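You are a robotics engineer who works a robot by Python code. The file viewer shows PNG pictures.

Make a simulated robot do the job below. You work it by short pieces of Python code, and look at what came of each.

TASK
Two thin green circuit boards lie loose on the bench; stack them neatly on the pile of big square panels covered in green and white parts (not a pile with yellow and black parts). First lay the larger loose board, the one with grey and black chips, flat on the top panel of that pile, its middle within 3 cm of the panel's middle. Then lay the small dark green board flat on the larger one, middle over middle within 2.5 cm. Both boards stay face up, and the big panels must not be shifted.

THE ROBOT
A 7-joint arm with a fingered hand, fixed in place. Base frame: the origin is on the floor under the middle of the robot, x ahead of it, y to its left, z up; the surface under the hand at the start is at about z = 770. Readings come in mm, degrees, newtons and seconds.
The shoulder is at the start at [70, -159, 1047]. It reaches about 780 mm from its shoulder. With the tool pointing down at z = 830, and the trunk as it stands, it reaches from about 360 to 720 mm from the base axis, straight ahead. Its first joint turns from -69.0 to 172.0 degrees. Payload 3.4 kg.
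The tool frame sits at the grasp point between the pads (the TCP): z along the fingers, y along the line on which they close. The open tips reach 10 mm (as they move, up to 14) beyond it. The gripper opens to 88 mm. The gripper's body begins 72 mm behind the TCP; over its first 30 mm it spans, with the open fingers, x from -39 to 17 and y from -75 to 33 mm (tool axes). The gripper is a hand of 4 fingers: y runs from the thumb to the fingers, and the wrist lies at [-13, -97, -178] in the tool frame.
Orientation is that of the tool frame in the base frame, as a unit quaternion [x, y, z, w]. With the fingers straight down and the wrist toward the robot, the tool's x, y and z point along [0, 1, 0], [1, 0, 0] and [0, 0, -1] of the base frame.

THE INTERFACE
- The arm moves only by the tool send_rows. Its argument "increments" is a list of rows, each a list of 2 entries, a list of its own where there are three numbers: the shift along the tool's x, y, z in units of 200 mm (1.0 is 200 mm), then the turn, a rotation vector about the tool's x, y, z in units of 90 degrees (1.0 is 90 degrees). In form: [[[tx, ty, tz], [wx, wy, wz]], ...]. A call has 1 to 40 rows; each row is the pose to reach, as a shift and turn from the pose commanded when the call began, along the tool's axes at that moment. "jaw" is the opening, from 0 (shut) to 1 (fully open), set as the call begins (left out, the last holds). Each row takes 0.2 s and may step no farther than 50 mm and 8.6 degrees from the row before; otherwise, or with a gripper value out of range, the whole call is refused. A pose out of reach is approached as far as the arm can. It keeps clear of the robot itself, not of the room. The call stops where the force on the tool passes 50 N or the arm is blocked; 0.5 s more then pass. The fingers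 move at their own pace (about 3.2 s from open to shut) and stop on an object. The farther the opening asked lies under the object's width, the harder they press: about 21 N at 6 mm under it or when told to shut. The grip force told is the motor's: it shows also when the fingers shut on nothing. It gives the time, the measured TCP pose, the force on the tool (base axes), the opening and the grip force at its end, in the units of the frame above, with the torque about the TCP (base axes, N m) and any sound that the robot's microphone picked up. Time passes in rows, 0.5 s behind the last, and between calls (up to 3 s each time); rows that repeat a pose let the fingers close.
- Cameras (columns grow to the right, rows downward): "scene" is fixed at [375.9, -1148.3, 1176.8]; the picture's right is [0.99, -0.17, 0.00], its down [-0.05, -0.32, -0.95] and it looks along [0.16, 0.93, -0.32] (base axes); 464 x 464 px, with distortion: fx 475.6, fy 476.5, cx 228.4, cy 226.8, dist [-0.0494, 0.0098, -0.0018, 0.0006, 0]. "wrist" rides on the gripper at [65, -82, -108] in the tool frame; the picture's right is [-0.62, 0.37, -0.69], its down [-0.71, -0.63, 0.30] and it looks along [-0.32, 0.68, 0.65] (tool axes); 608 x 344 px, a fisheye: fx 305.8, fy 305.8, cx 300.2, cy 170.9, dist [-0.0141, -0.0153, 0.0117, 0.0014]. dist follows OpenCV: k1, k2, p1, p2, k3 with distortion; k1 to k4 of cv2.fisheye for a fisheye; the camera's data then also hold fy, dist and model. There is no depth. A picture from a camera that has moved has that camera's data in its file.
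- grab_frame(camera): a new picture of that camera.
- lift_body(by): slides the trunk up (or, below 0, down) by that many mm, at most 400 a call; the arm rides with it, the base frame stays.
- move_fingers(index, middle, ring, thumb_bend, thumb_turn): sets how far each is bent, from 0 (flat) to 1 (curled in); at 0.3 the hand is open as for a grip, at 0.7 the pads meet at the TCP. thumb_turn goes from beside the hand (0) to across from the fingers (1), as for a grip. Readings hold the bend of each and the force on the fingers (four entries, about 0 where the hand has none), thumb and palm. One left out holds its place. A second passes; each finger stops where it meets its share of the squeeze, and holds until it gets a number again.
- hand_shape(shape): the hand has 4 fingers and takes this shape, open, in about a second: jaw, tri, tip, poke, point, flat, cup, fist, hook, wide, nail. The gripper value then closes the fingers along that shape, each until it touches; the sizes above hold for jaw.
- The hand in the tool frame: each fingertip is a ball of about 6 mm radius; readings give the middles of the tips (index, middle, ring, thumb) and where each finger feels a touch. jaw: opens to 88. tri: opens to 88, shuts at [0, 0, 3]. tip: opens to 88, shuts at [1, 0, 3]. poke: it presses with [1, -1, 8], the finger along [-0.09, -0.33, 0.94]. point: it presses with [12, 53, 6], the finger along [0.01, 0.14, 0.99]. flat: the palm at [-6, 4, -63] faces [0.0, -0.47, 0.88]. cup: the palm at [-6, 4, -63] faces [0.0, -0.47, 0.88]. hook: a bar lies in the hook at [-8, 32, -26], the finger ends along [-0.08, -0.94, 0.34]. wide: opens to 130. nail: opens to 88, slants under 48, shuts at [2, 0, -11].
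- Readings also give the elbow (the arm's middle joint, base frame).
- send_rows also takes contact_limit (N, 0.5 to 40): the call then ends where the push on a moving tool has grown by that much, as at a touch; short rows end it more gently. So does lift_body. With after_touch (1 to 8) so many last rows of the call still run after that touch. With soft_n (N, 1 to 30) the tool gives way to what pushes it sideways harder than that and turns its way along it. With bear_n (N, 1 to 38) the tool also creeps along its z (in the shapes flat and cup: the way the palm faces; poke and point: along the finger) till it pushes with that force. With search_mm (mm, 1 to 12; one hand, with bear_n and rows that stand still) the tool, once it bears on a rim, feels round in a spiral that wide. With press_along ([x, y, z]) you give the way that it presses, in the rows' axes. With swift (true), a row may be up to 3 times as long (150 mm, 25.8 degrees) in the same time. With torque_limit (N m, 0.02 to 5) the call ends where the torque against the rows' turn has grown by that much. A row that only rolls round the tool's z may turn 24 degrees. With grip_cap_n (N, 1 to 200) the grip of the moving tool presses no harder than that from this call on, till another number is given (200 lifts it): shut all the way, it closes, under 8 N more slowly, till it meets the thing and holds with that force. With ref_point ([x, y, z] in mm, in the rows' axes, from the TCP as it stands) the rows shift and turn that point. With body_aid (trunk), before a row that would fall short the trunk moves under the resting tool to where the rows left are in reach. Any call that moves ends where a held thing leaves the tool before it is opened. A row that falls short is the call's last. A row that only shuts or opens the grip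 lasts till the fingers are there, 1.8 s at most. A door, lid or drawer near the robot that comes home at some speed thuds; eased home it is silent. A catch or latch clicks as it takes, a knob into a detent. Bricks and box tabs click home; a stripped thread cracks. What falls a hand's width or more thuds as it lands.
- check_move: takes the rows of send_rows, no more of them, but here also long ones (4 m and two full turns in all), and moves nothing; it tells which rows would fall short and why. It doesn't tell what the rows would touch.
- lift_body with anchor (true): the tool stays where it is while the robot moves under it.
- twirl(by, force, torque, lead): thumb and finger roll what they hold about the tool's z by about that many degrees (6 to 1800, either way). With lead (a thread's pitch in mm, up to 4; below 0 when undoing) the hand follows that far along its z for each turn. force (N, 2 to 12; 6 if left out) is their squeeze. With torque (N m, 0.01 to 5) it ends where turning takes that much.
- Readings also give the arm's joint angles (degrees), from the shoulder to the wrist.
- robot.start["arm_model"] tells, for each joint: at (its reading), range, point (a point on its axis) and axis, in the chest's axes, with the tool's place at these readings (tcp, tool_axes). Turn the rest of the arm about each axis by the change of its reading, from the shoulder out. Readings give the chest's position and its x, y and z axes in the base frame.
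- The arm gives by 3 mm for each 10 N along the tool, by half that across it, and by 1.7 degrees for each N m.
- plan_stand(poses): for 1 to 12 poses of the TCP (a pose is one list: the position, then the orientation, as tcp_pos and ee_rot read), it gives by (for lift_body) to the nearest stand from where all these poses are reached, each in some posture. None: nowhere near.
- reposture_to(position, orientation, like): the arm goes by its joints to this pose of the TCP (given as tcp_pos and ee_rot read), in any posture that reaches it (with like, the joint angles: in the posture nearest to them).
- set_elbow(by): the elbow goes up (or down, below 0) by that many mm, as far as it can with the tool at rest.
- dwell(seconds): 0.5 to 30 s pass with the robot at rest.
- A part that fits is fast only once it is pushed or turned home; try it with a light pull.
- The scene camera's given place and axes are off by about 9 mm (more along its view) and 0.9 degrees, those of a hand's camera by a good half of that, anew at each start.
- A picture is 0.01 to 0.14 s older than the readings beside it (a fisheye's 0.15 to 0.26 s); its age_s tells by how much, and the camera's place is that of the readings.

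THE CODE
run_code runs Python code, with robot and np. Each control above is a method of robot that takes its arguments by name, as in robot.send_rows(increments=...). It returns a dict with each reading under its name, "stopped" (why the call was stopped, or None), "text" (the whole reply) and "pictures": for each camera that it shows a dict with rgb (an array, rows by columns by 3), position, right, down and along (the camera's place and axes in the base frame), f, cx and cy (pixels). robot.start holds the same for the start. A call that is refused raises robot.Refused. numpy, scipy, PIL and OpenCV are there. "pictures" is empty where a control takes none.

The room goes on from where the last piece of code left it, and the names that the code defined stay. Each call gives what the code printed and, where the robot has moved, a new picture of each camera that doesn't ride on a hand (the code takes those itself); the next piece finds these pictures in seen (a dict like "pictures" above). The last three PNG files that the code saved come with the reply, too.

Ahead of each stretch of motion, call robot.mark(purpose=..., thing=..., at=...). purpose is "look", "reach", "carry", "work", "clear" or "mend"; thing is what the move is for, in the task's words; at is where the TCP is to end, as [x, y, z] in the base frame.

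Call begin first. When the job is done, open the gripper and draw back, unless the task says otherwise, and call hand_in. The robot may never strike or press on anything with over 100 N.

Request:
begin()

```text
The code runs in /workdir/runs/start0.
time: 0.0
tcp_pos: [546.9, 50.1, 1101.8]
ee_rot: [0.707, 0.707, 0.001, -0.001]
contact_force: [0.2, -0.6, -0.1]
ft_torque: [0.03, 0.02, 0.02]
gripper_width: 87.6
grasp_force: 0.0
shape: jaw
bend: [0.3, 0.3, 0.3, 0.3, 0.97]
finger forces: [0.0, 0.1, 0.0, 0.0, 0.1, 0.0]
fingertips: [[4.9, 48.2, 1.8], [-9.1, 49.4, 3.0], [-22.3, 50.4, -0.2], [0.5, -50.4, 1.0]]
joint angles: [141.9, 9.4, 59.6, 75.6, 112.8, 67.8, -122.3]
elbow: [255.1, -181.7, 1257.0]
trunk travel left (down, up): [-669.0, 171.0]
chest position: [0.4, -0.7, 1046.1]
chest axes: [[1.0, 0.0, -0.0007], [0.0, 1.0, 0.0006], [0.0007, -0.0006, 1.0]]
at 0 s; pictures: scene
```

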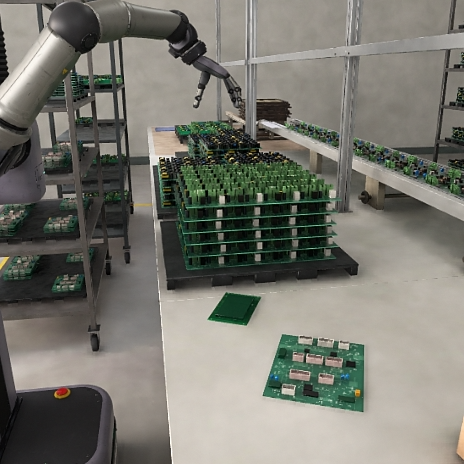

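```python
from PIL import Image
import cv2
print(robot.start.keys())
print(robot.start['arm_model'])
s=robot.grab_frame(camera='scene'); w=robot.grab_frame(camera='wrist')
S=s['pictures']['scene']; W=w['pictures']['wrist']
for P in (S,W): print({k:v for k,v in P.items() if k!='rgb'})
Image.fromarray(S['rgb']).resize((1392,1392),Image.LANCZOS).save('s.png')
Image.fromarray(W['rgb']).resize((1216,688),Image.LANCZOS).save('w.png')
```

```text
dict_keys(['stopped', 'text', 'time', 'tcp_pos', 'ee_rot', 'contact_force', 'ft_torque', 'gripper_width', 'grasp_force', 'shape', 'bend', 'finger forces', 'fingertips', 'joint angles', 'elbow', 'trunk travel left (down, up)', 'chest position', 'chest axes', 'pictures', 'arm_model'])
{'at': [141.91, 9.4, 59.56, 75.63, 112.8, 67.83, -122.28], 'range': [[-66.0, 170.0], [-23.0, 147.0], [-147.0, 147.0], [2.0, 144.0], [-164.0, 164.0], [-115.0, 115.0], [-172.0, 172.0]], 'point': [[69.3, -91.5, 0.4], [69.3, -158.2, 0.4], [120.3, -171.8, 65.6], [253.2, -179.4, 212.0], [324.8, -116.7, 234.7], [448.3, 39.0, 234.1], [481.4, 39.1, 190.2]], 'axis': [[0.0, -1.0, 0.0006], [0.7875, -0.0004, -0.6163], [0.6081, -0.1629, 0.777], [-0.6279, 0.5002, 0.5962], [0.6215, 0.7834, -0.0028], [-0.6752, 0.5339, -0.509], [0.6024, 0.0009, -0.7982]], 'slides': [False, False, False, False, False, False, False], 'tcp': [545.3, 51.8, 56.4], 'tool_axes': [[-0.0008, 1.0, 0.0006], [1.0, 0.0008, 0.0007], [0.0007, 0.0006, -1.0]]}
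{'position': array([  375.9, -1148.3,  1176.8]), 'right': array([ 0.986 , -0.1669,  0.    ]), 'down': array([-0.054 , -0.319 , -0.9462]), 'along': array([ 0.1579,  0.933 , -0.3235]), 'f': 475.6, 'cx': 228.4, 'cy': 226.8, 'fy': 476.5, 'dist': array([-0.0494,  0.0098, -0.0018,  0.0006,  0.    ]), 'model': 'radial', 'age_s': 0.045}
{'position': array([ 464.8,  115.9, 1209.7]), 'right': array([ 0.3699, -0.6212,  0.6909]), 'down': array([-0.6301, -0.7142, -0.3048]), 'along': array([ 0.6828, -0.3226, -0.6556]), 'f': 305.8, 'cx': 300.2, 'cy': 170.9, 'fy': 305.8, 'dist': array([-0.0141, -0.0153,  0.0117,  0.0014]), 'model': 'fisheye', 'age_s': 0.24}
at 0 s; pictures: s.png, w.png
```

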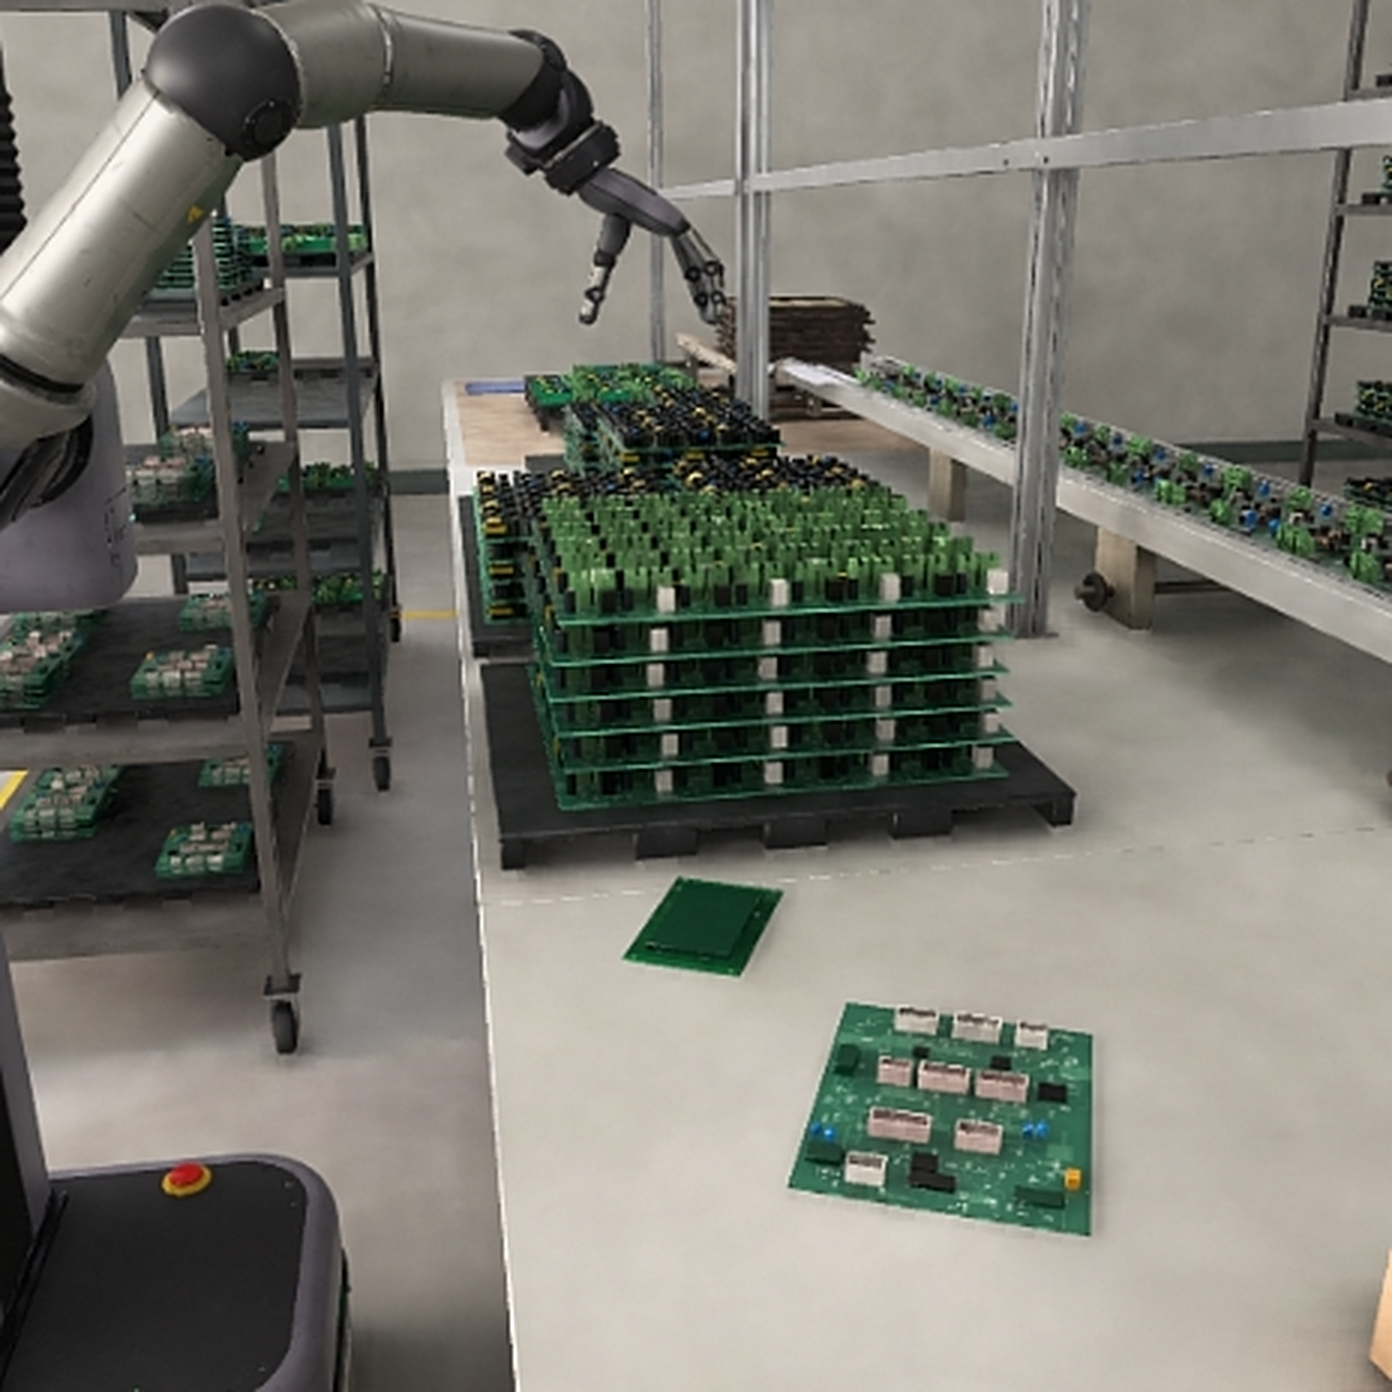

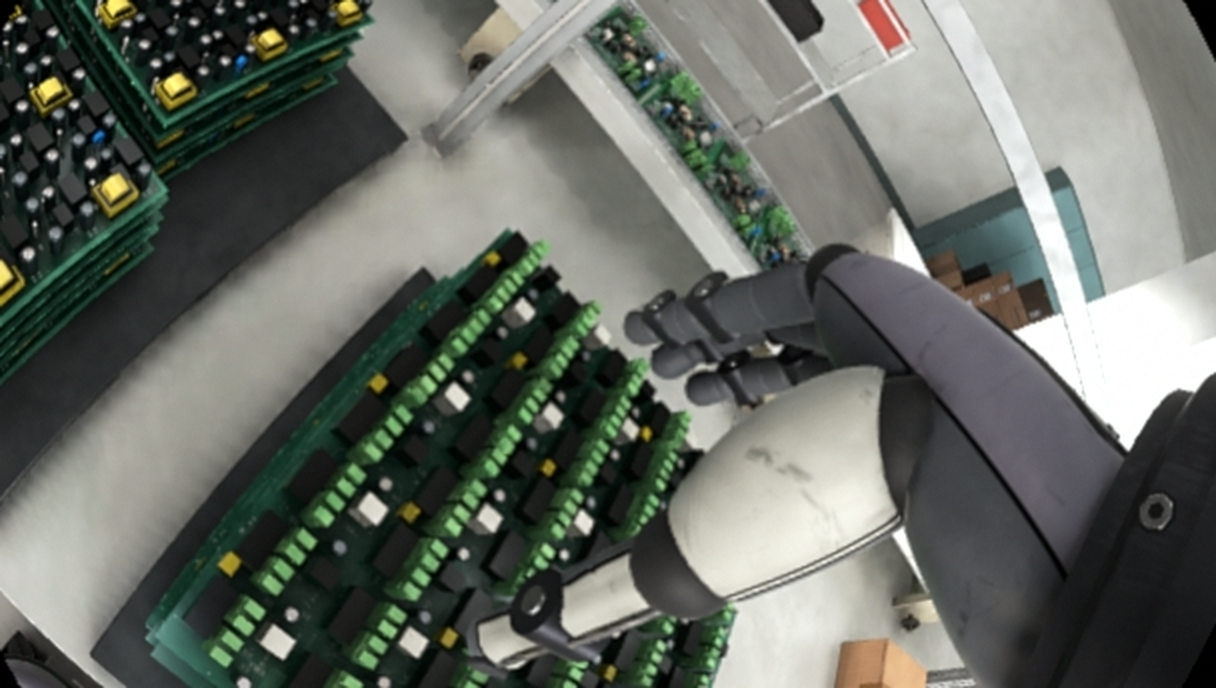

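```python
from scipy.spatial.transform import Rotation as Rot, Slerp
np.set_printoptions(precision=2,suppress=True,linewidth=160)
def K(P): return np.array([[P['f'],0,P['cx']],[0,P['fy'],P['cy']],[0,0,1.]])
def RC(P): return np.array([P['right'],P['down'],P['along']]).T
def ray(P,uv):
    uv=np.array(uv,float).reshape(-1,1,2)
    if P['model']=='fisheye': n=cv2.fisheye.undistortPoints(uv,K(P),np.array(P['dist'],float))
    else: n=cv2.undistortPoints(uv,K(P),np.array(P['dist'],float))
    n=n.reshape(-1,2); d=np.c_[n,np.ones(len(n))]@RC(P).T
    return d/np.linalg.norm(d,axis=1,keepdims=True)
def onz(P,uv,z):
    d=ray(P,uv); o=np.array(P['position']); return o+d*((z-o[2])/d[:,2])[:,None]
def proj(P,X):
    X=np.array(X,float).reshape(-1,3); c=(X-P['position'])@RC(P)
    if P['model']=='fisheye':
        r=np.hypot(c[:,0],c[:,1]); th=np.arctan2(r,c[:,2]); k=P['dist']
        td=th*(1+k[0]*th**2+k[1]*th**4+k[2]*th**6+k[3]*th**8)
        return np.c_[P['f']*td*c[:,0]/r+P['cx'],P['fy']*td*c[:,1]/r+P['cy']]
    u,_=cv2.projectPoints(c,np.zeros(3),np.zeros(3),K(P),np.array(P['dist'],float)); return u.reshape(-1,2)
def tri(obs):
    A=np.zeros((3,3));b=np.zeros(3)
    for P,uv in obs:
        d=ray(P,uv)[0];M=np.eye(3)-np.outer(d,d);A+=M;b+=M@P['position']
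    X=np.linalg.solve(A,b); return X,[np.round(proj(P,X)[0]-uv,1) for P,uv in obs]
from PIL import ImageDraw
def crop(P,box,sc,name,pts=None,step=10,gamma=1.0):
    x0,y0,x1,y1=box
    a=(255*(P['rgb']/255.)**gamma).astype(np.uint8)
    im=Image.fromarray(a).crop(box).resize(((x1-x0)*sc,(y1-y0)*sc),Image.BICUBIC)
    d=ImageDraw.Draw(im)
    for x in range((x0//step+1)*step,x1,step):
        X=(x-x0+.5)*sc; d.line([X,0,X,8],fill='red'); d.text((X+2,8),str(x),fill='red')
    for y in range((y0//step+1)*step,y1,step):
        Y=(y-y0+.5)*sc; d.line([0,Y,8,Y],fill='red'); d.text((10,Y-5),str(y),fill='red')
    if pts is not None:
        for u,v in pts:
            X=(u-x0+.5)*sc;Y=(v-y0+.5)*sc; d.ellipse([X-3,Y-3,X+3,Y+3],outline='magenta')
    im.save(name)
def avg(cam,n=8):
    L=[robot.grab_frame(camera=cam)['pictures'][cam] for i in range(n)]
    P=dict(L[-1]); P['rgb']=np.mean([l['rgb'] for l in L],0).round().astype(np.uint8); return P
S0=avg('scene'); W0=avg('wrist')
crop(S0,(255,325,375,420),11,'a.png'); crop(S0,(200,283,270,333),16,'b.png'); crop(S0,(150,145,370,300),6,'c.png')
f=lambda p:(np.array(p)+.5)/3-.5
big=onz(S0,f([[848,1003],[1092,1034],[1090,1235],[789,1187]]),770)
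sm=onz(S0,f([[679,877],[783,890],[741,977],[623,960]]),770)
for q in(big,sm): print(q,q.mean(0),np.linalg.norm(q-np.roll(q,-1,0),axis=1))
print(onz(S0,f([[480,905],[515,1390],[503,868],[1075,822]]),770))
```

```text
[[ 571.16 -510.85  770.  ]
 [ 686.64 -561.76  770.  ]
 [ 621.23 -703.36  770.  ]
 [ 505.24 -651.52  770.  ]] [ 596.07 -606.87  770.  ] [126.2  155.98 127.05 155.35]
[[ 506.51 -349.29  770.  ]
 [ 567.03 -377.59  770.  ]
 [ 520.41 -474.95  770.  ]
 [ 458.72 -445.83  770.  ]] [ 513.17 -411.92  770.  ] [ 66.81 107.94  68.21 107.72]
[[ 381.48 -366.52  770.  ]
 [ 381.24 -745.14  770.  ]
 [ 397.65 -318.31  770.  ]
 [ 787.78 -313.64  770.  ]]
at 0 s; pictures: a.png, b.png, c.png
```

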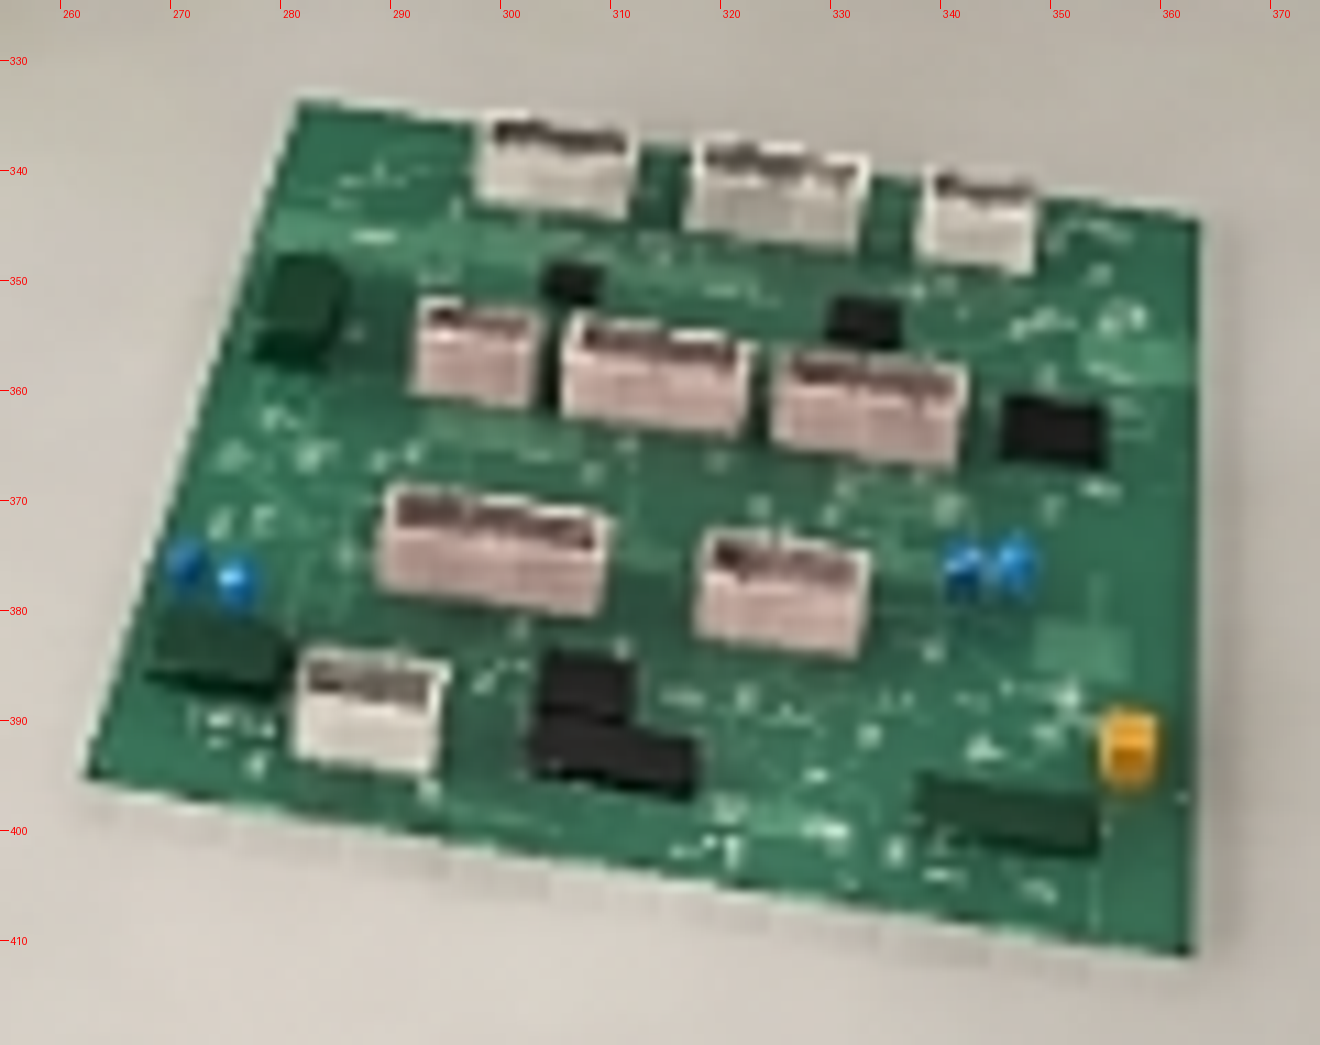

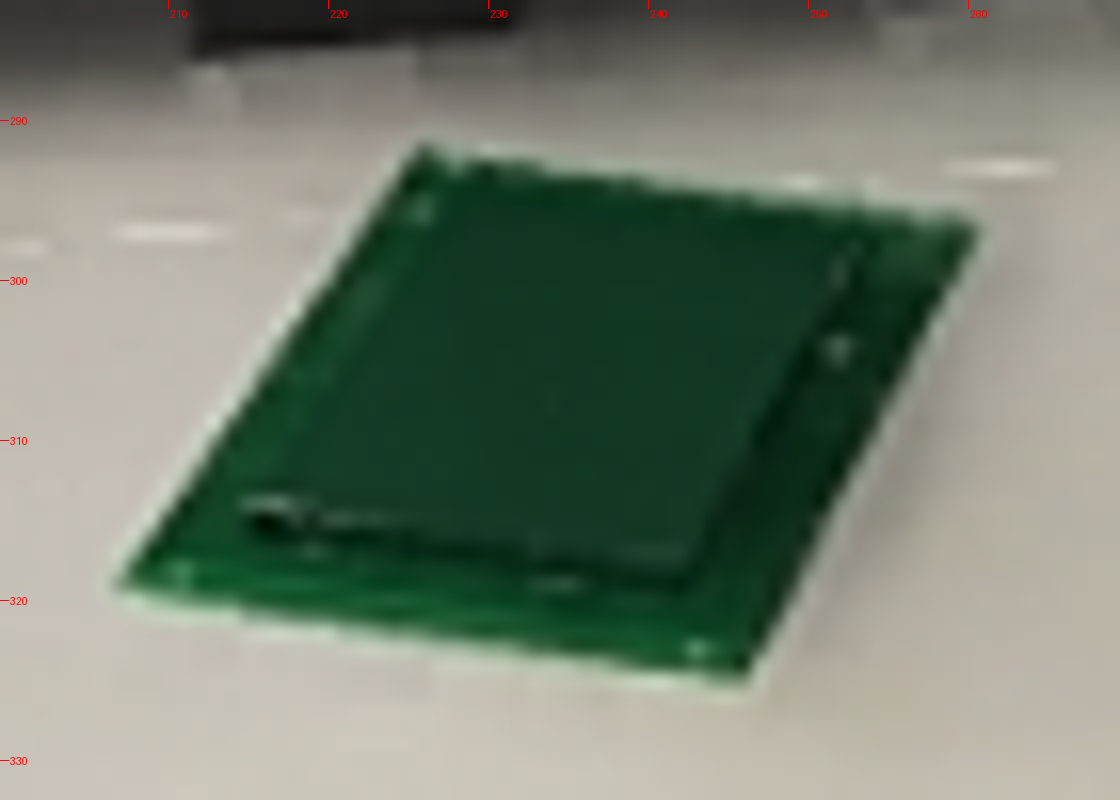

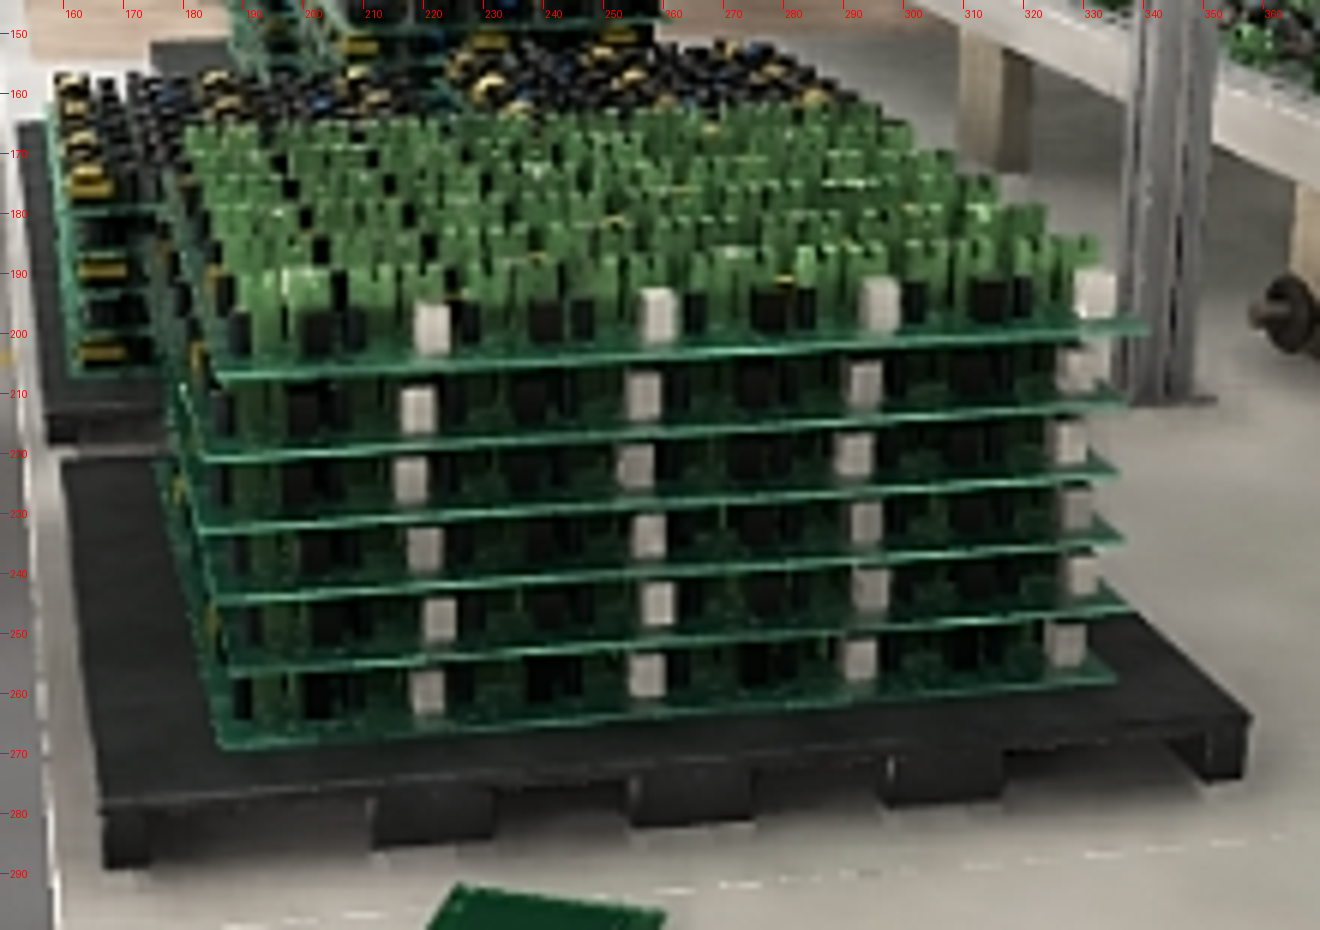

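```python
def Rdown(yaw,lean=0):
    a=np.radians(yaw); y=np.array([np.cos(a),np.sin(a),0]); z=np.array([0,0,-1.]); x=np.cross(y,z)
    return Rot.from_matrix(np.c_[x,y,z])*Rot.from_rotvec([np.radians(lean),0,0])
cmd={'p':np.array(robot.start['tcp_pos'],float),'R':Rot.from_quat(robot.start['ee_rot'])}
def rows_of(poses):
    return [[(cmd['R'].inv().apply(np.array(p)-cmd['p'])/200).tolist(),((cmd['R'].inv()*R).as_rotvec()/(np.pi/2)).tolist()] for p,R in poses]
for yaw in(-115,65,-24):
    print('yaw',yaw)
    print(robot.plan_stand(poses=[[596,-607,785]+Rdown(yaw).as_quat().tolist(),[596,-607,900]+Rdown(yaw).as_quat().tolist(),[590,-140,960]+Rdown(yaw+25).as_quat().tolist(),[590,-140,1030]+Rdown(yaw+25).as_quat().tolist()])['text'])
    print(robot.check_move(increments=rows_of([([570,-250,1080],Rdown(yaw/2)),([596,-560,930],Rdown(yaw)),([596,-607,785],Rdown(yaw)),([596,-500,1020],Rdown(yaw+10)),([590,-140,1020],Rdown(yaw+25)),([590,-140,960],Rdown(yaw+25))]))['text'])
crop(W0,(40,90,400,344),4,'a.png',step=20,gamma=0.7)
```

```text
yaw -115
by: None
would fall short: row 2, 3, 4, 5 (row 2: the arm is stretched; short by 93.0 mm and 15.0 degrees; another posture of the arm reaches the last pose; with body_aid the robot looks for a place from which the rows are in reach)
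fingertips at the last pose, as now bent (base frame): [[594.0, -188.0, 959.0], [580.0, -189.0, 958.0], [566.0, -189.0, 961.0], [589.0, -89.0, 960.0]]
yaw 65
by: None
would fall short: row 1, 2, 3, 4, 5, 6 (row 1: joint 7 at its end (1 is at the shoulder); short by 68.0 mm and 8.0 degrees; another posture of the arm reaches the last pose; with body_aid the robot looks for a place from which the rows are in reach)
fingertips at the last pose, as now bent (base frame): [[584.0, -90.0, 959.0], [598.0, -89.0, 958.0], [612.0, -89.0, 961.0], [589.0, -189.0, 960.0]]
yaw -24
by: None
would fall short: row 2, 3, 4, 5 (row 2: joint 7 at its end (1 is at the shoulder); short by 43.0 mm and 1.0 degrees; another posture of the arm reaches the last pose; with body_aid the robot looks for a place from which the rows are in reach)
fingertips at the last pose, as now bent (base frame): [[638.0, -133.0, 959.0], [639.0, -147.0, 958.0], [640.0, -161.0, 961.0], [539.0, -140.0, 960.0]]
at 0 s; pictures: scene, a.png
```

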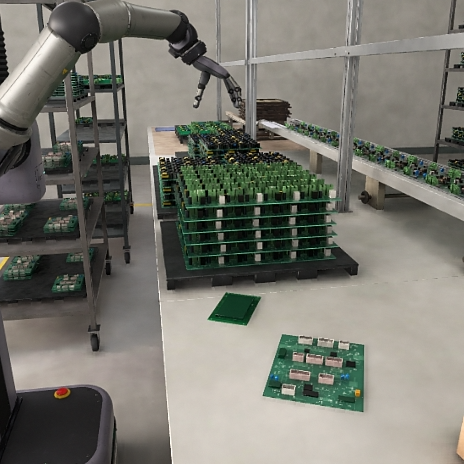

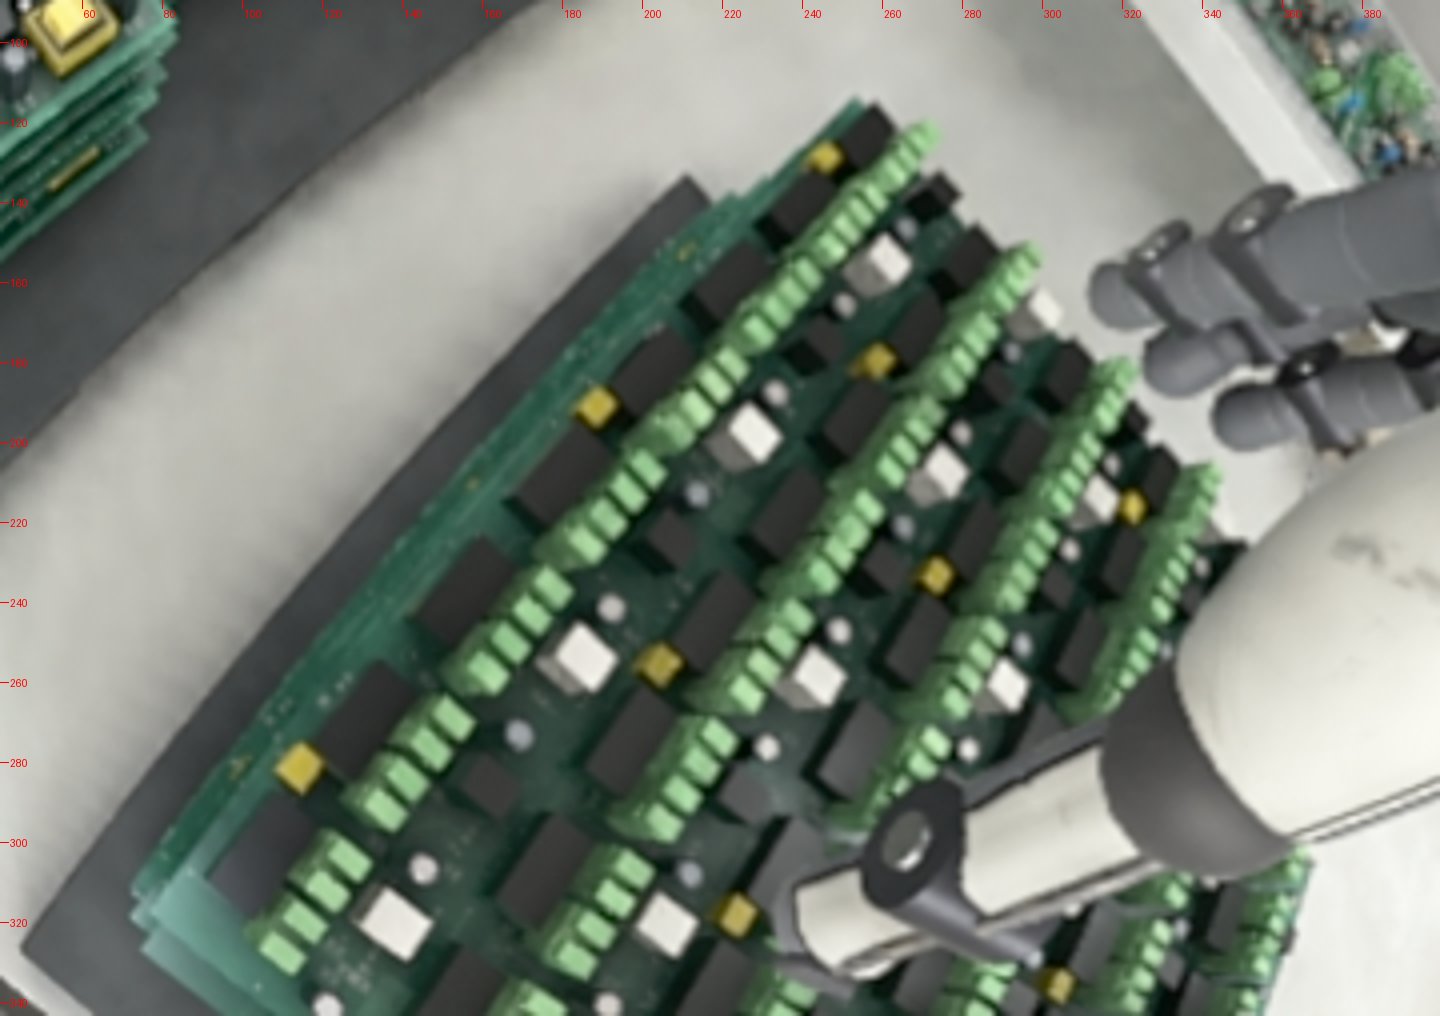

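```python
AM=robot.start['arm_model']
def fk(q,chest):
    pts=np.array(AM['point'],float);ax=np.array(AM['axis'],float);tcp=np.array(AM['tcp'],float);T=np.array(AM['tool_axes'],float)
    for i in range(7):
        R=Rot.from_rotvec(ax[i]/np.linalg.norm(ax[i])*np.radians(q[i]-AM['at'][i]));o=pts[i].copy()
        if i<6: pts[i+1:]=R.apply(pts[i+1:]-o)+o;ax[i+1:]=R.apply(ax[i+1:])
        tcp=R.apply(tcp-o)+o;T=R.apply(T)
    return tcp+chest,Rot.from_matrix(T.T),pts+chest
big=onz(S0,[[281.7,333.5],[363.7,344.3],[363,411.3],[261.8,395.2]],774)
c=big.mean(0);u=(big[1]-big[0]+big[2]-big[3]);u/=np.linalg.norm(u);v=np.array([-u[1],u[0],0])
print(c,u,np.degrees(np.arctan2(u[1],u[0])),np.linalg.norm(big-np.roll(big,-1,0),axis=1))
for n,px in dict(r1m=[[316.5,345],[332,347.3]],r2l=[[292,360],[303,361.5]],r2m=[[305.5,362],[322,364.5]],r2r=[[324.7,364.7],[341.7,367]],r3l=[[289,377.5],[309,380.5]],r3r=[[317.7,382],[332.5,384.5]]).items():
    X=onz(S0,px,774)-c; print(n,X@u,X@v)
def Rl(yaw,side,fwd=0): return Rdown(yaw)*Rot.from_rotvec([np.radians(-fwd),0,0])*Rot.from_rotvec([0,np.radians(side),0])
g=c+v*14+[0,0,10];print(g)
for side in(20,25,28,30,33,36,40):
    R=Rl(-114,side);wr=g+R.apply([-13,-97,-178])
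    print(side,wr,np.linalg.norm((wr-[70,-159,1047])[:2]),np.linalg.norm((wr-[70,-159,1047])),robot.plan_stand(poses=[g.tolist()+R.as_quat().tolist()])['text'])
    print('   ',robot.check_move(increments=rows_of([([570,-250,1070],Rl(-57,side/2)),([570,-500,930],R),(g+[0,0,40],R),(g,R)]))['text'].split('\n')[0])
```

```text
[ 593.53 -611.65  774.  ] [ 0.91 -0.41  0.  ] -24.174261583933404 [126.2  154.49 126.93 155.07]
r1m [-5.78 17.48] [57.91 57.28]
r2l [-36.87 -21.05] [ 9.85 10.04]
r2m [-17.43   6.01] [9.69 9.32]
r2r [ 9.78 33.5 ] [ 9.77 10.01]
r3l [-35.5   -8.37] [-31.95 -31.89]
r3r [ 3.32 22.96] [-32.3  -32.91]
[ 599.26 -598.88  784.  ]
20 [ 571.94 -480.53  946.82] 596.0904689705029 604.4502254298733 by: None
    would fall short: row 3, 4 (row 3: the arm is stretched; short by 41.0 mm and 0.0 degrees; no clear posture reaches the last pose from here; with body_aid the robot looks for a place from which the rows are in reach)
25 [ 559.23 -474.87  939.83] 582.3397469171701 592.1192936790083 by: None
    would fall short: row 3, 4 (row 3: the arm is stretched; short by 16.0 mm and 0.0 degrees; no clear posture reaches the last pose from here; with body_aid the robot looks for a place from which the rows are in reach)
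28 [ 551.89 -471.6   935.06] 574.4005164300153 585.2060934668662 by: None
    would fall short: row 3, 4 (row 3: the arm is stretched; short by 3.0 mm and 0.0 degrees; the last pose is in reach with the trunk moved by -100.0 mm; with body_aid the robot looks for a place from which the rows are in reach)
30 [ 547.12 -469.48  931.65] 569.2508181016522 580.819709220954 by: None
    would fall short: row 4 (row 4: the arm is stretched; short by 20.0 mm and 0.0 degrees; the last pose is in reach with the trunk moved by -50.0 mm; with body_aid the robot looks for a place from which the rows are in reach)
33 [ 540.19 -466.4   926.2 ] 561.7565163707342 574.5974990679157 by: None
    every row is in reach
36 [ 533.53 -463.43  920.36] 554.5565439134638 568.8318585603658 by: None
    every row is in reach
40 [ 525.09 -459.67  912.  ] 545.4480397630149 561.9062667875531 by: None
    every row is in reach
at 0 s; pictures: scene
```

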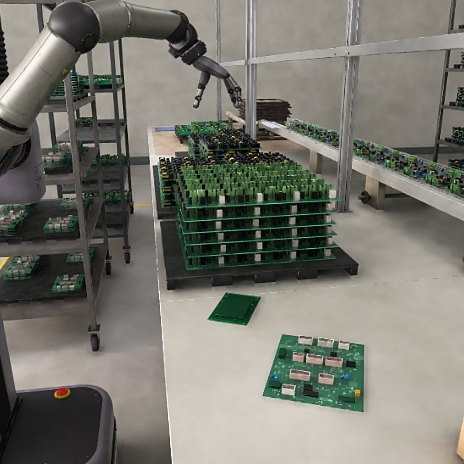

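```python
from scipy.optimize import least_squares
def rect(cx,cy,z,yaw,a,b):
    t=np.radians(yaw);u=np.array([np.cos(t),np.sin(t),0]);v=np.array([-u[1],u[0],0]);c=np.array([cx,cy,z])
    return np.array([c-u*a/2+v*b/2,c+u*a/2+v*b/2,c+u*a/2-v*b/2,c-u*a/2-v*b/2])
def res(x):
    C=rect(x[0],x[1],x[2],x[3],x[4],x[4])
    return np.r_[(proj(W0,C[:2])-[[75,326.5],[254,114]]).ravel(),(proj(S0,C[2:])-[[341,199],[185.5,207]]).ravel()]
r=least_squares(res,[590,-140,920,0,300]);print(r.x,r.fun)
# fingertips as a check of both cameras
def tips(r): return Rot.from_quat(r['ee_rot']).apply(np.array(r['fingertips']))+r['tcp_pos']
crop(S0,(170,50,270,125),10,'a.png',pts=proj(S0,tips(robot.start)))
crop(W0,(40,90,400,344),3,'b.png',pts=np.r_[proj(W0,tips(robot.start)),proj(W0,rect(*r.x,r.x[4]))],step=20,gamma=.7)
from scipy.interpolate import CubicSpline
def path(wps,vmax=40,wmax=7.0,ease=True,nmin=1):
    ps=np.array([cmd['p']]+[np.array(p,float) for p,R in wps]);Rs=Rot.concatenate([cmd['R']]+[R for p,R in wps])
    d=[max(np.linalg.norm(ps[i+1]-ps[i])/vmax,np.degrees((Rs[i].inv()*Rs[i+1]).magnitude())/wmax,1e-3) for i in range(len(wps))]
    t=np.r_[0,np.cumsum(d)]
    from scipy.interpolate import PchipInterpolator
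    cs=PchipInterpolator(t,ps);sl=Slerp(t,Rs)
    n=max(int(np.ceil(t[-1]))+(2 if ease else 0),nmin)
    w=np.ones(n)
    if ease and n>=4: w[0]=w[-1]=.33;w[1]=w[-2]=.67
    s=np.minimum(np.cumsum(w)/w.sum()*t[-1],t[-1])
    return [(cs(x),sl(x)) for x in s]
def show(r):
    for k in('stopped','time','tcp_pos','ee_rot','contact_force','ft_torque','gripper_width','grasp_force','bend','finger forces','fingertips','joint angles','elbow','chest position'): print(k,r.get(k))
def go(poses,**kw):
    global last
    r=robot.send_rows(increments=rows_of(poses),**kw);last=r
    if r['stopped'] or np.linalg.norm(np.array(r['tcp_pos'])-poses[-1][0])>6:
        cmd['p']=np.array(r['tcp_pos'],float);cmd['R']=Rot.from_quat(r['ee_rot'])
    else: cmd['p']=np.array(poses[-1][0],float);cmd['R']=poses[-1][1]
    print(r['text']);return r
P1=path([([545,-235,1065],Rl(-50,15))]);
hov=g+[-8,5,75]
Pall=path([([545,-235,1065],Rl(-50,15)),([572,-470,1000],Rl(-98,29)),(hov,Rl(-114,33))])
print(len(Pall),robot.check_move(increments=rows_of(Pall))['text'])
```

```text
[602.71 -86.67 915.98  -0.15 334.03] [ 1.76 -0.97 -2.87  0.9   2.85 -1.18 -3.59 -1.71]
22 every row is in reach
fingertips at the last pose, as now bent (base frame): [[576.0, -640.0, 862.0], [565.0, -637.0, 853.0], [553.0, -631.0, 848.0], [612.0, -548.0, 860.0]]
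at 0 s; pictures: scene, a.png, b.png
```

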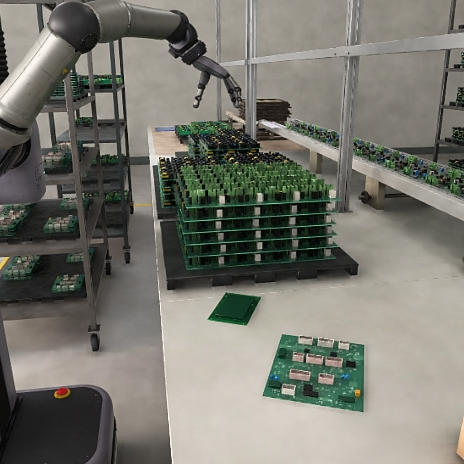

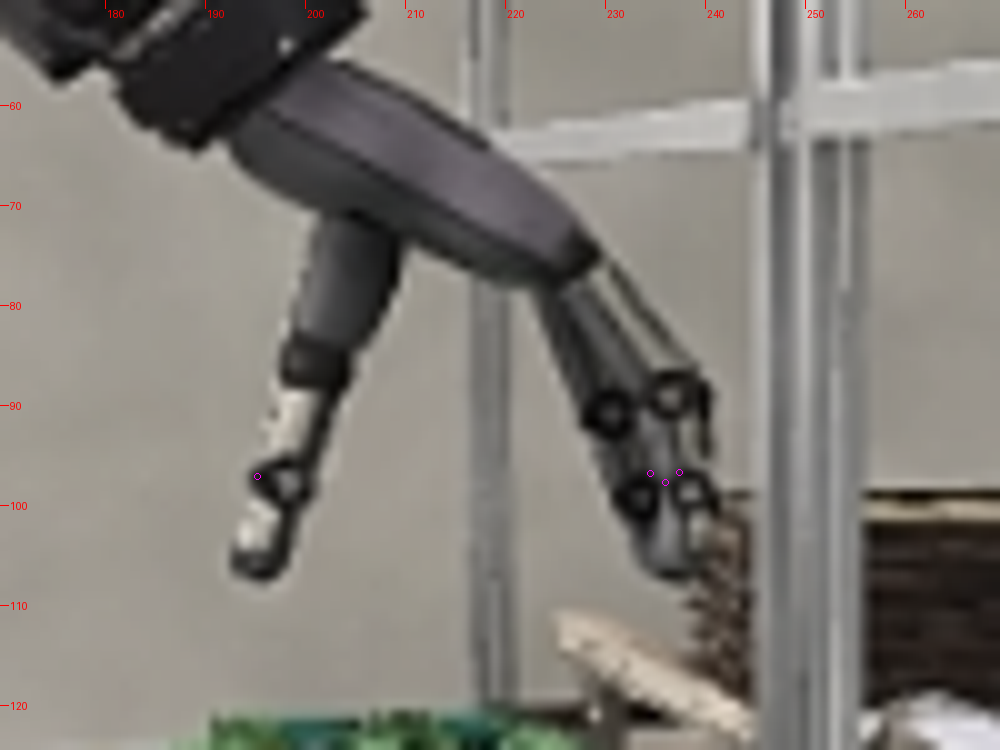

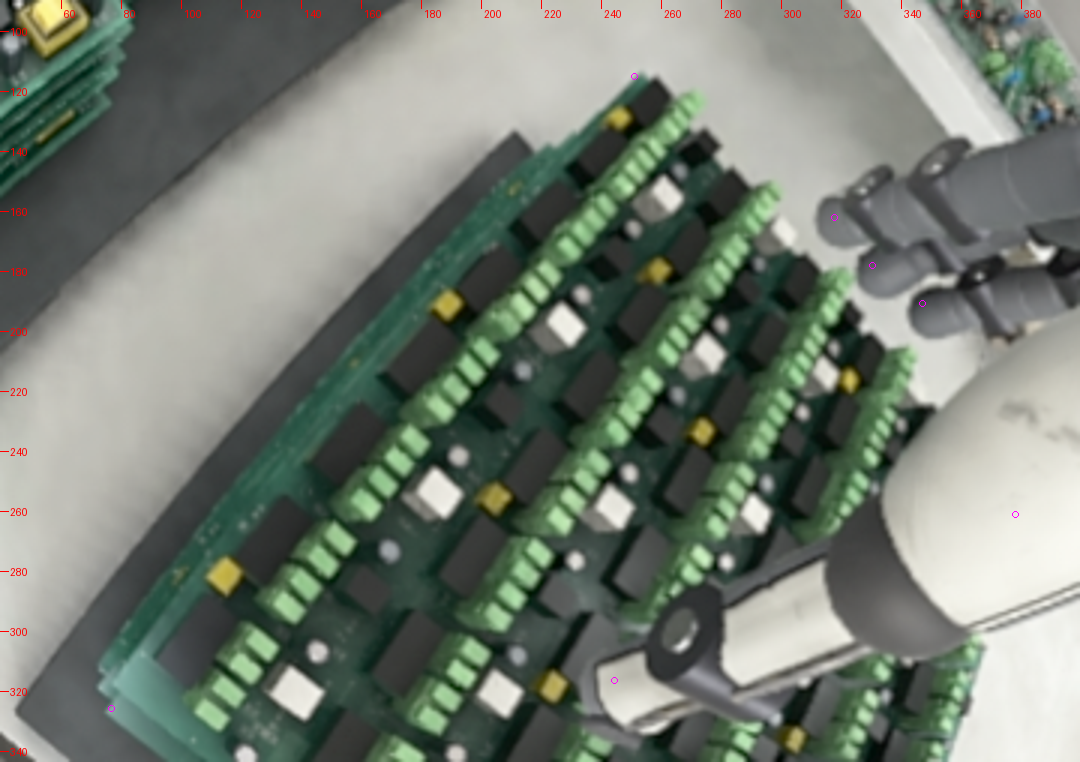

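```python
R0=Rot.from_quat(robot.start['ee_rot']);p0=np.array(robot.start['tcp_pos'])
def wcam(p,R):
    P=dict(W0);D=R*R0.inv();P['position']=np.array(p)+D.apply(W0['position']-p0)
    for k in('right','down','along'):P[k]=D.apply(W0[k])
    return P
def corr(P,x):
    Q=dict(P);M=RC(P);Q['position']=P['position']+M@np.array(x[:3]);M=M@Rot.from_rotvec(np.radians(x[3:6])).as_matrix()
    Q['right'],Q['down'],Q['along']=M.T;return Q
xs=np.array([0,0,0,.85,0,0]);Sc=corr(S0,xs);print(proj(Sc,tips(robot.start)))
bigpx=[[281.7,333.5],[363.7,344.3],[363,411.3],[261.8,395.2]];smpx=[[225.7,291.5],[261,296.3],[246.2,325.3],[206.5,319.2]]
big=onz(Sc,bigpx,774);sm=onz(Sc,smpx,774)
for q in(big,sm): print(q,q.mean(0),np.linalg.norm(q-np.roll(q,-1,0),axis=1))
for p,R in(([560,-380,1000],Rl(-85,25)),([570,-430,970],Rl(-95,28)),([580,-480,940],Rl(-105,31)),([595,-575,850],Rl(-114,33))):
    print(p,proj(wcam(p,R),big).round().tolist(),proj(wcam(p,R),sm).round().tolist())
```

```text
[[234.54 104.38]
 [236.02 105.25]
 [237.41 104.27]
 [195.41 104.63]]
[[ 574.46 -493.8   774.  ]
 [ 691.96 -547.76  774.  ]
 [ 624.21 -693.84  774.  ]
 [ 506.36 -640.59  774.  ]] [ 599.25 -594.    774.  ] [129.29 161.03 129.31 161.82]
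[[ 509.97 -324.73  774.  ]
 [ 572.47 -356.38  774.  ]
 [ 522.95 -458.13  774.  ]
 [ 459.89 -426.45  774.  ]] [ 516.32 -391.42  774.  ] [ 70.05 113.15  70.57 113.38]
[560, -380, 1000] [[264.0, 235.0], [218.0, 161.0], [300.0, 136.0], [346.0, 194.0]] [[236.0, 373.0], [204.0, 320.0], [283.0, 278.0], [314.0, 325.0]]
[570, -430, 970] [[255.0, 260.0], [188.0, 183.0], [276.0, 136.0], [337.0, 194.0]] [[256.0, 420.0], [208.0, 371.0], [286.0, 306.0], [329.0, 350.0]]
[580, -480, 940] [[257.0, 298.0], [163.0, 219.0], [253.0, 145.0], [333.0, 199.0]] [[298.0, 470.0], [233.0, 432.0], [303.0, 342.0], [360.0, 378.0]]
[595, -575, 850] [[301.0, 395.0], [126.0, 298.0], [242.0, 153.0], [371.0, 216.0]] [[401.0, 587.0], [310.0, 574.0], [377.0, 435.0], [453.0, 451.0]]
at 0 s; pictures: none, as the robot has not moved
```

```python
robot.mark(purpose='reach',thing='larger loose board',at=[605,-581,785])
r=robot.hand_shape(shape='tip');print(r['text'])
r0b=r;S0b=avg('scene');W0b=avg('wrist')
P=path([([548,-235,1065],Rl(-52,15)),([575,-450,965],Rl(-98,28))])
print(len(P),robot.check_move(increments=rows_of(P))['text'])
r1=go(P,jaw=0.34)
S1=avg('scene');W1=avg('wrist')
crop(W1,(0,0,608,344),2,'a.png',pts=np.r_[proj(W1,tips(r1)),proj(W1,big)],step=20)
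u0,v0=proj(S1,r1['tcp_pos'])[0].astype(int)
crop(S1,(u0-60,v0-70,u0+40,v0+25),10,'b.png',pts=proj(corr(S1,xs),tips(r1)))
```

```text
time: 0.9
tcp_pos: [546.6, 49.9, 1101.6]
ee_rot: [0.707, 0.707, 0.0, -0.002]
contact_force: [-0.9, 0.4, 0.2]
ft_torque: [0.01, 0.0, -0.01]
gripper_width: 88.0
grasp_force: 0.0
shape: tip
bend: [0.31, 0.9, 0.93, 0.33, 0.97]
finger forces: [0.0, 0.1, 0.0, 0.0, 0.1, 0.1]
fingertips: [[0.3, 48.8, 1.7], [-8.0, -2.0, -34.4], [-21.5, -6.2, -44.3], [0.5, -50.4, 1.0]]
joint angles: [141.9, 9.5, 59.6, 75.7, 112.8, 67.8, -122.2]
elbow: [253.2, -182.1, 1260.2]
trunk travel left (down, up): [-669.0, 171.0]
chest position: [0.4, -0.7, 1046.1]
chest axes: [[1.0, 0.0, -0.0007], [0.0, 1.0, 0.0006], [0.0007, -0.0006, 1.0]]
17 every row is in reach
fingertips at the last pose, as now bent (base frame): [[569.0, -498.0, 965.0], [552.0, -443.0, 994.0], [537.0, -438.0, 995.0], [582.0, -400.0, 965.0]]
time: 5.7
tcp_pos: [575.6, -450.2, 968.0]
ee_rot: [0.968, -0.068, 0.241, 0.017]
contact_force: [-0.1, 0.2, -0.3]
ft_torque: [-0.01, 0.0, -0.02]
gripper_width: 27.7
grasp_force: 0.1
shape: tip
bend: [0.56, 0.93, 0.95, 0.57, 1.0]
finger forces: [0.0, 0.0, 0.0, 0.0, 0.1, 0.0]
fingertips: [[-0.4, 20.8, 3.1], [-6.7, -2.5, -40.3], [-21.7, -7.1, -45.7], [0.2, -21.5, 2.7]]
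joint angles: [144.2, 45.1, 16.9, 82.8, 82.2, 65.2, -46.6]
elbow: [208.0, -351.2, 1194.4]
joints allow a turn about the tool's z of: [70.0, -180.0]
trunk travel left (down, up): [-669.0, 171.0]
chest position: [0.3, -2.1, 1046.6]
chest axes: [[1.0, 0.0, -0.0006], [0.0, 1.0, 0.0016], [0.0006, -0.0016, 1.0]]
at 6 s; pictures: scene, a.png, b.png
```

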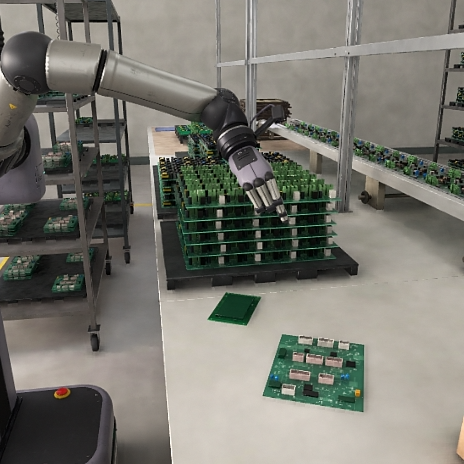

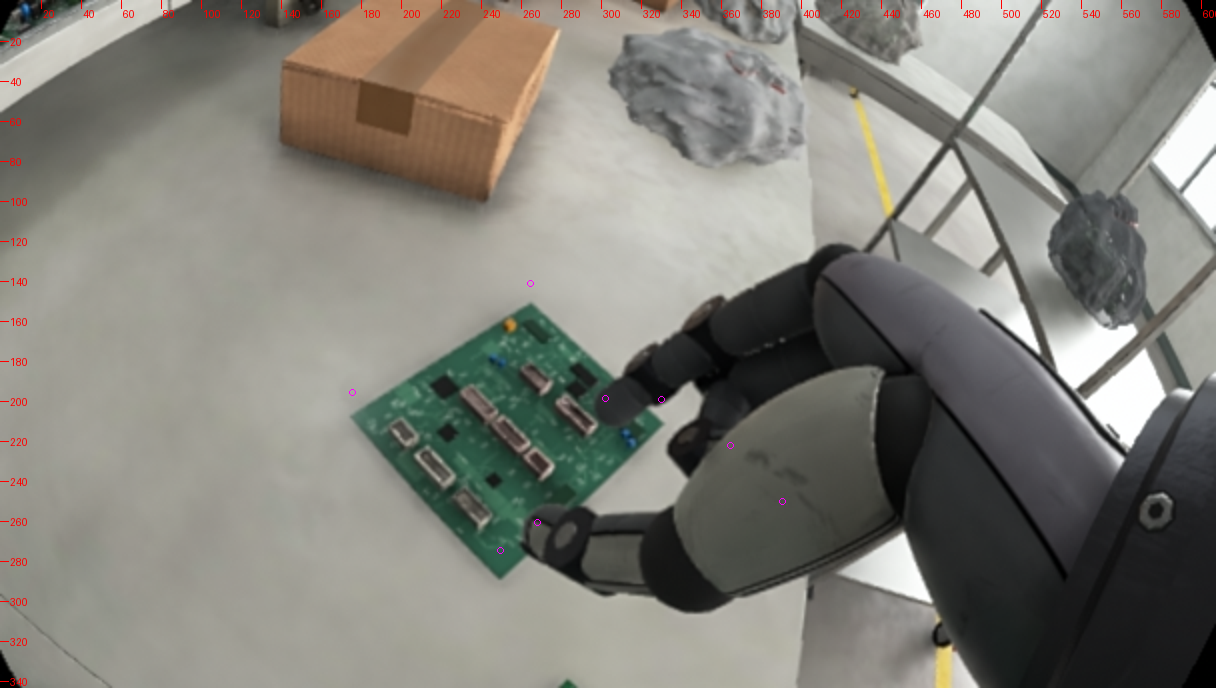

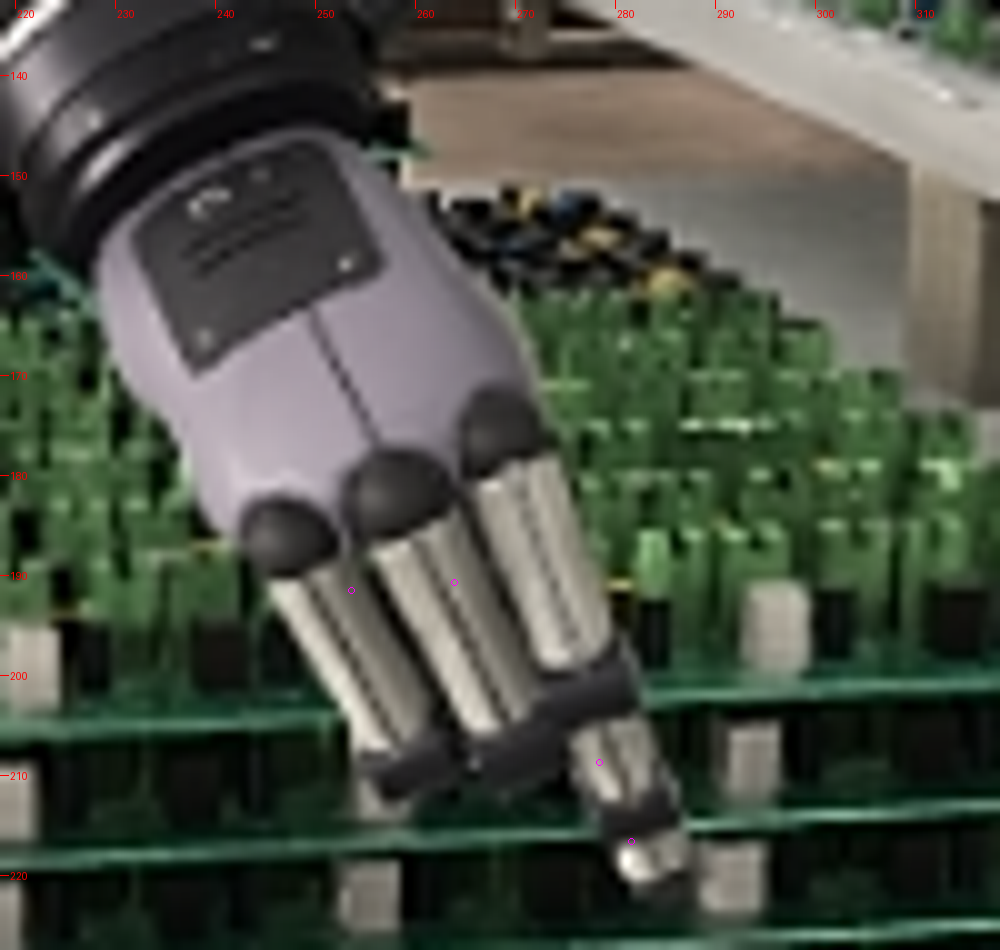

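```python
crop(W1,(165,140,345,300),8,'a.png',pts=proj(W1,tips(r1)),gamma=.7)
crop(W0b,(290,120,400,220),8,'b.png',pts=proj(W0b,tips(r0b)),gamma=.7)
crop(W0,(290,120,400,220),8,'c.png',pts=proj(W0,tips(robot.start)),gamma=.7)
for P,r in((W0,robot.start),(W0b,r0b),(W1,r1)):
    R=Rot.from_quat(r['ee_rot']);print(R.inv().apply(P['position']-r['tcp_pos']),R.inv().apply(P['along'])*100)
```

```text
[  66.1   -82.1  -107.71] [-32.45  68.28  65.47]
[  66.1   -82.3  -107.48] [-32.42  68.42  65.34]
[  64.58  -82.48 -108.16] [-32.61  68.34  65.31]
at 6 s; pictures: a.png, b.png, c.png
```

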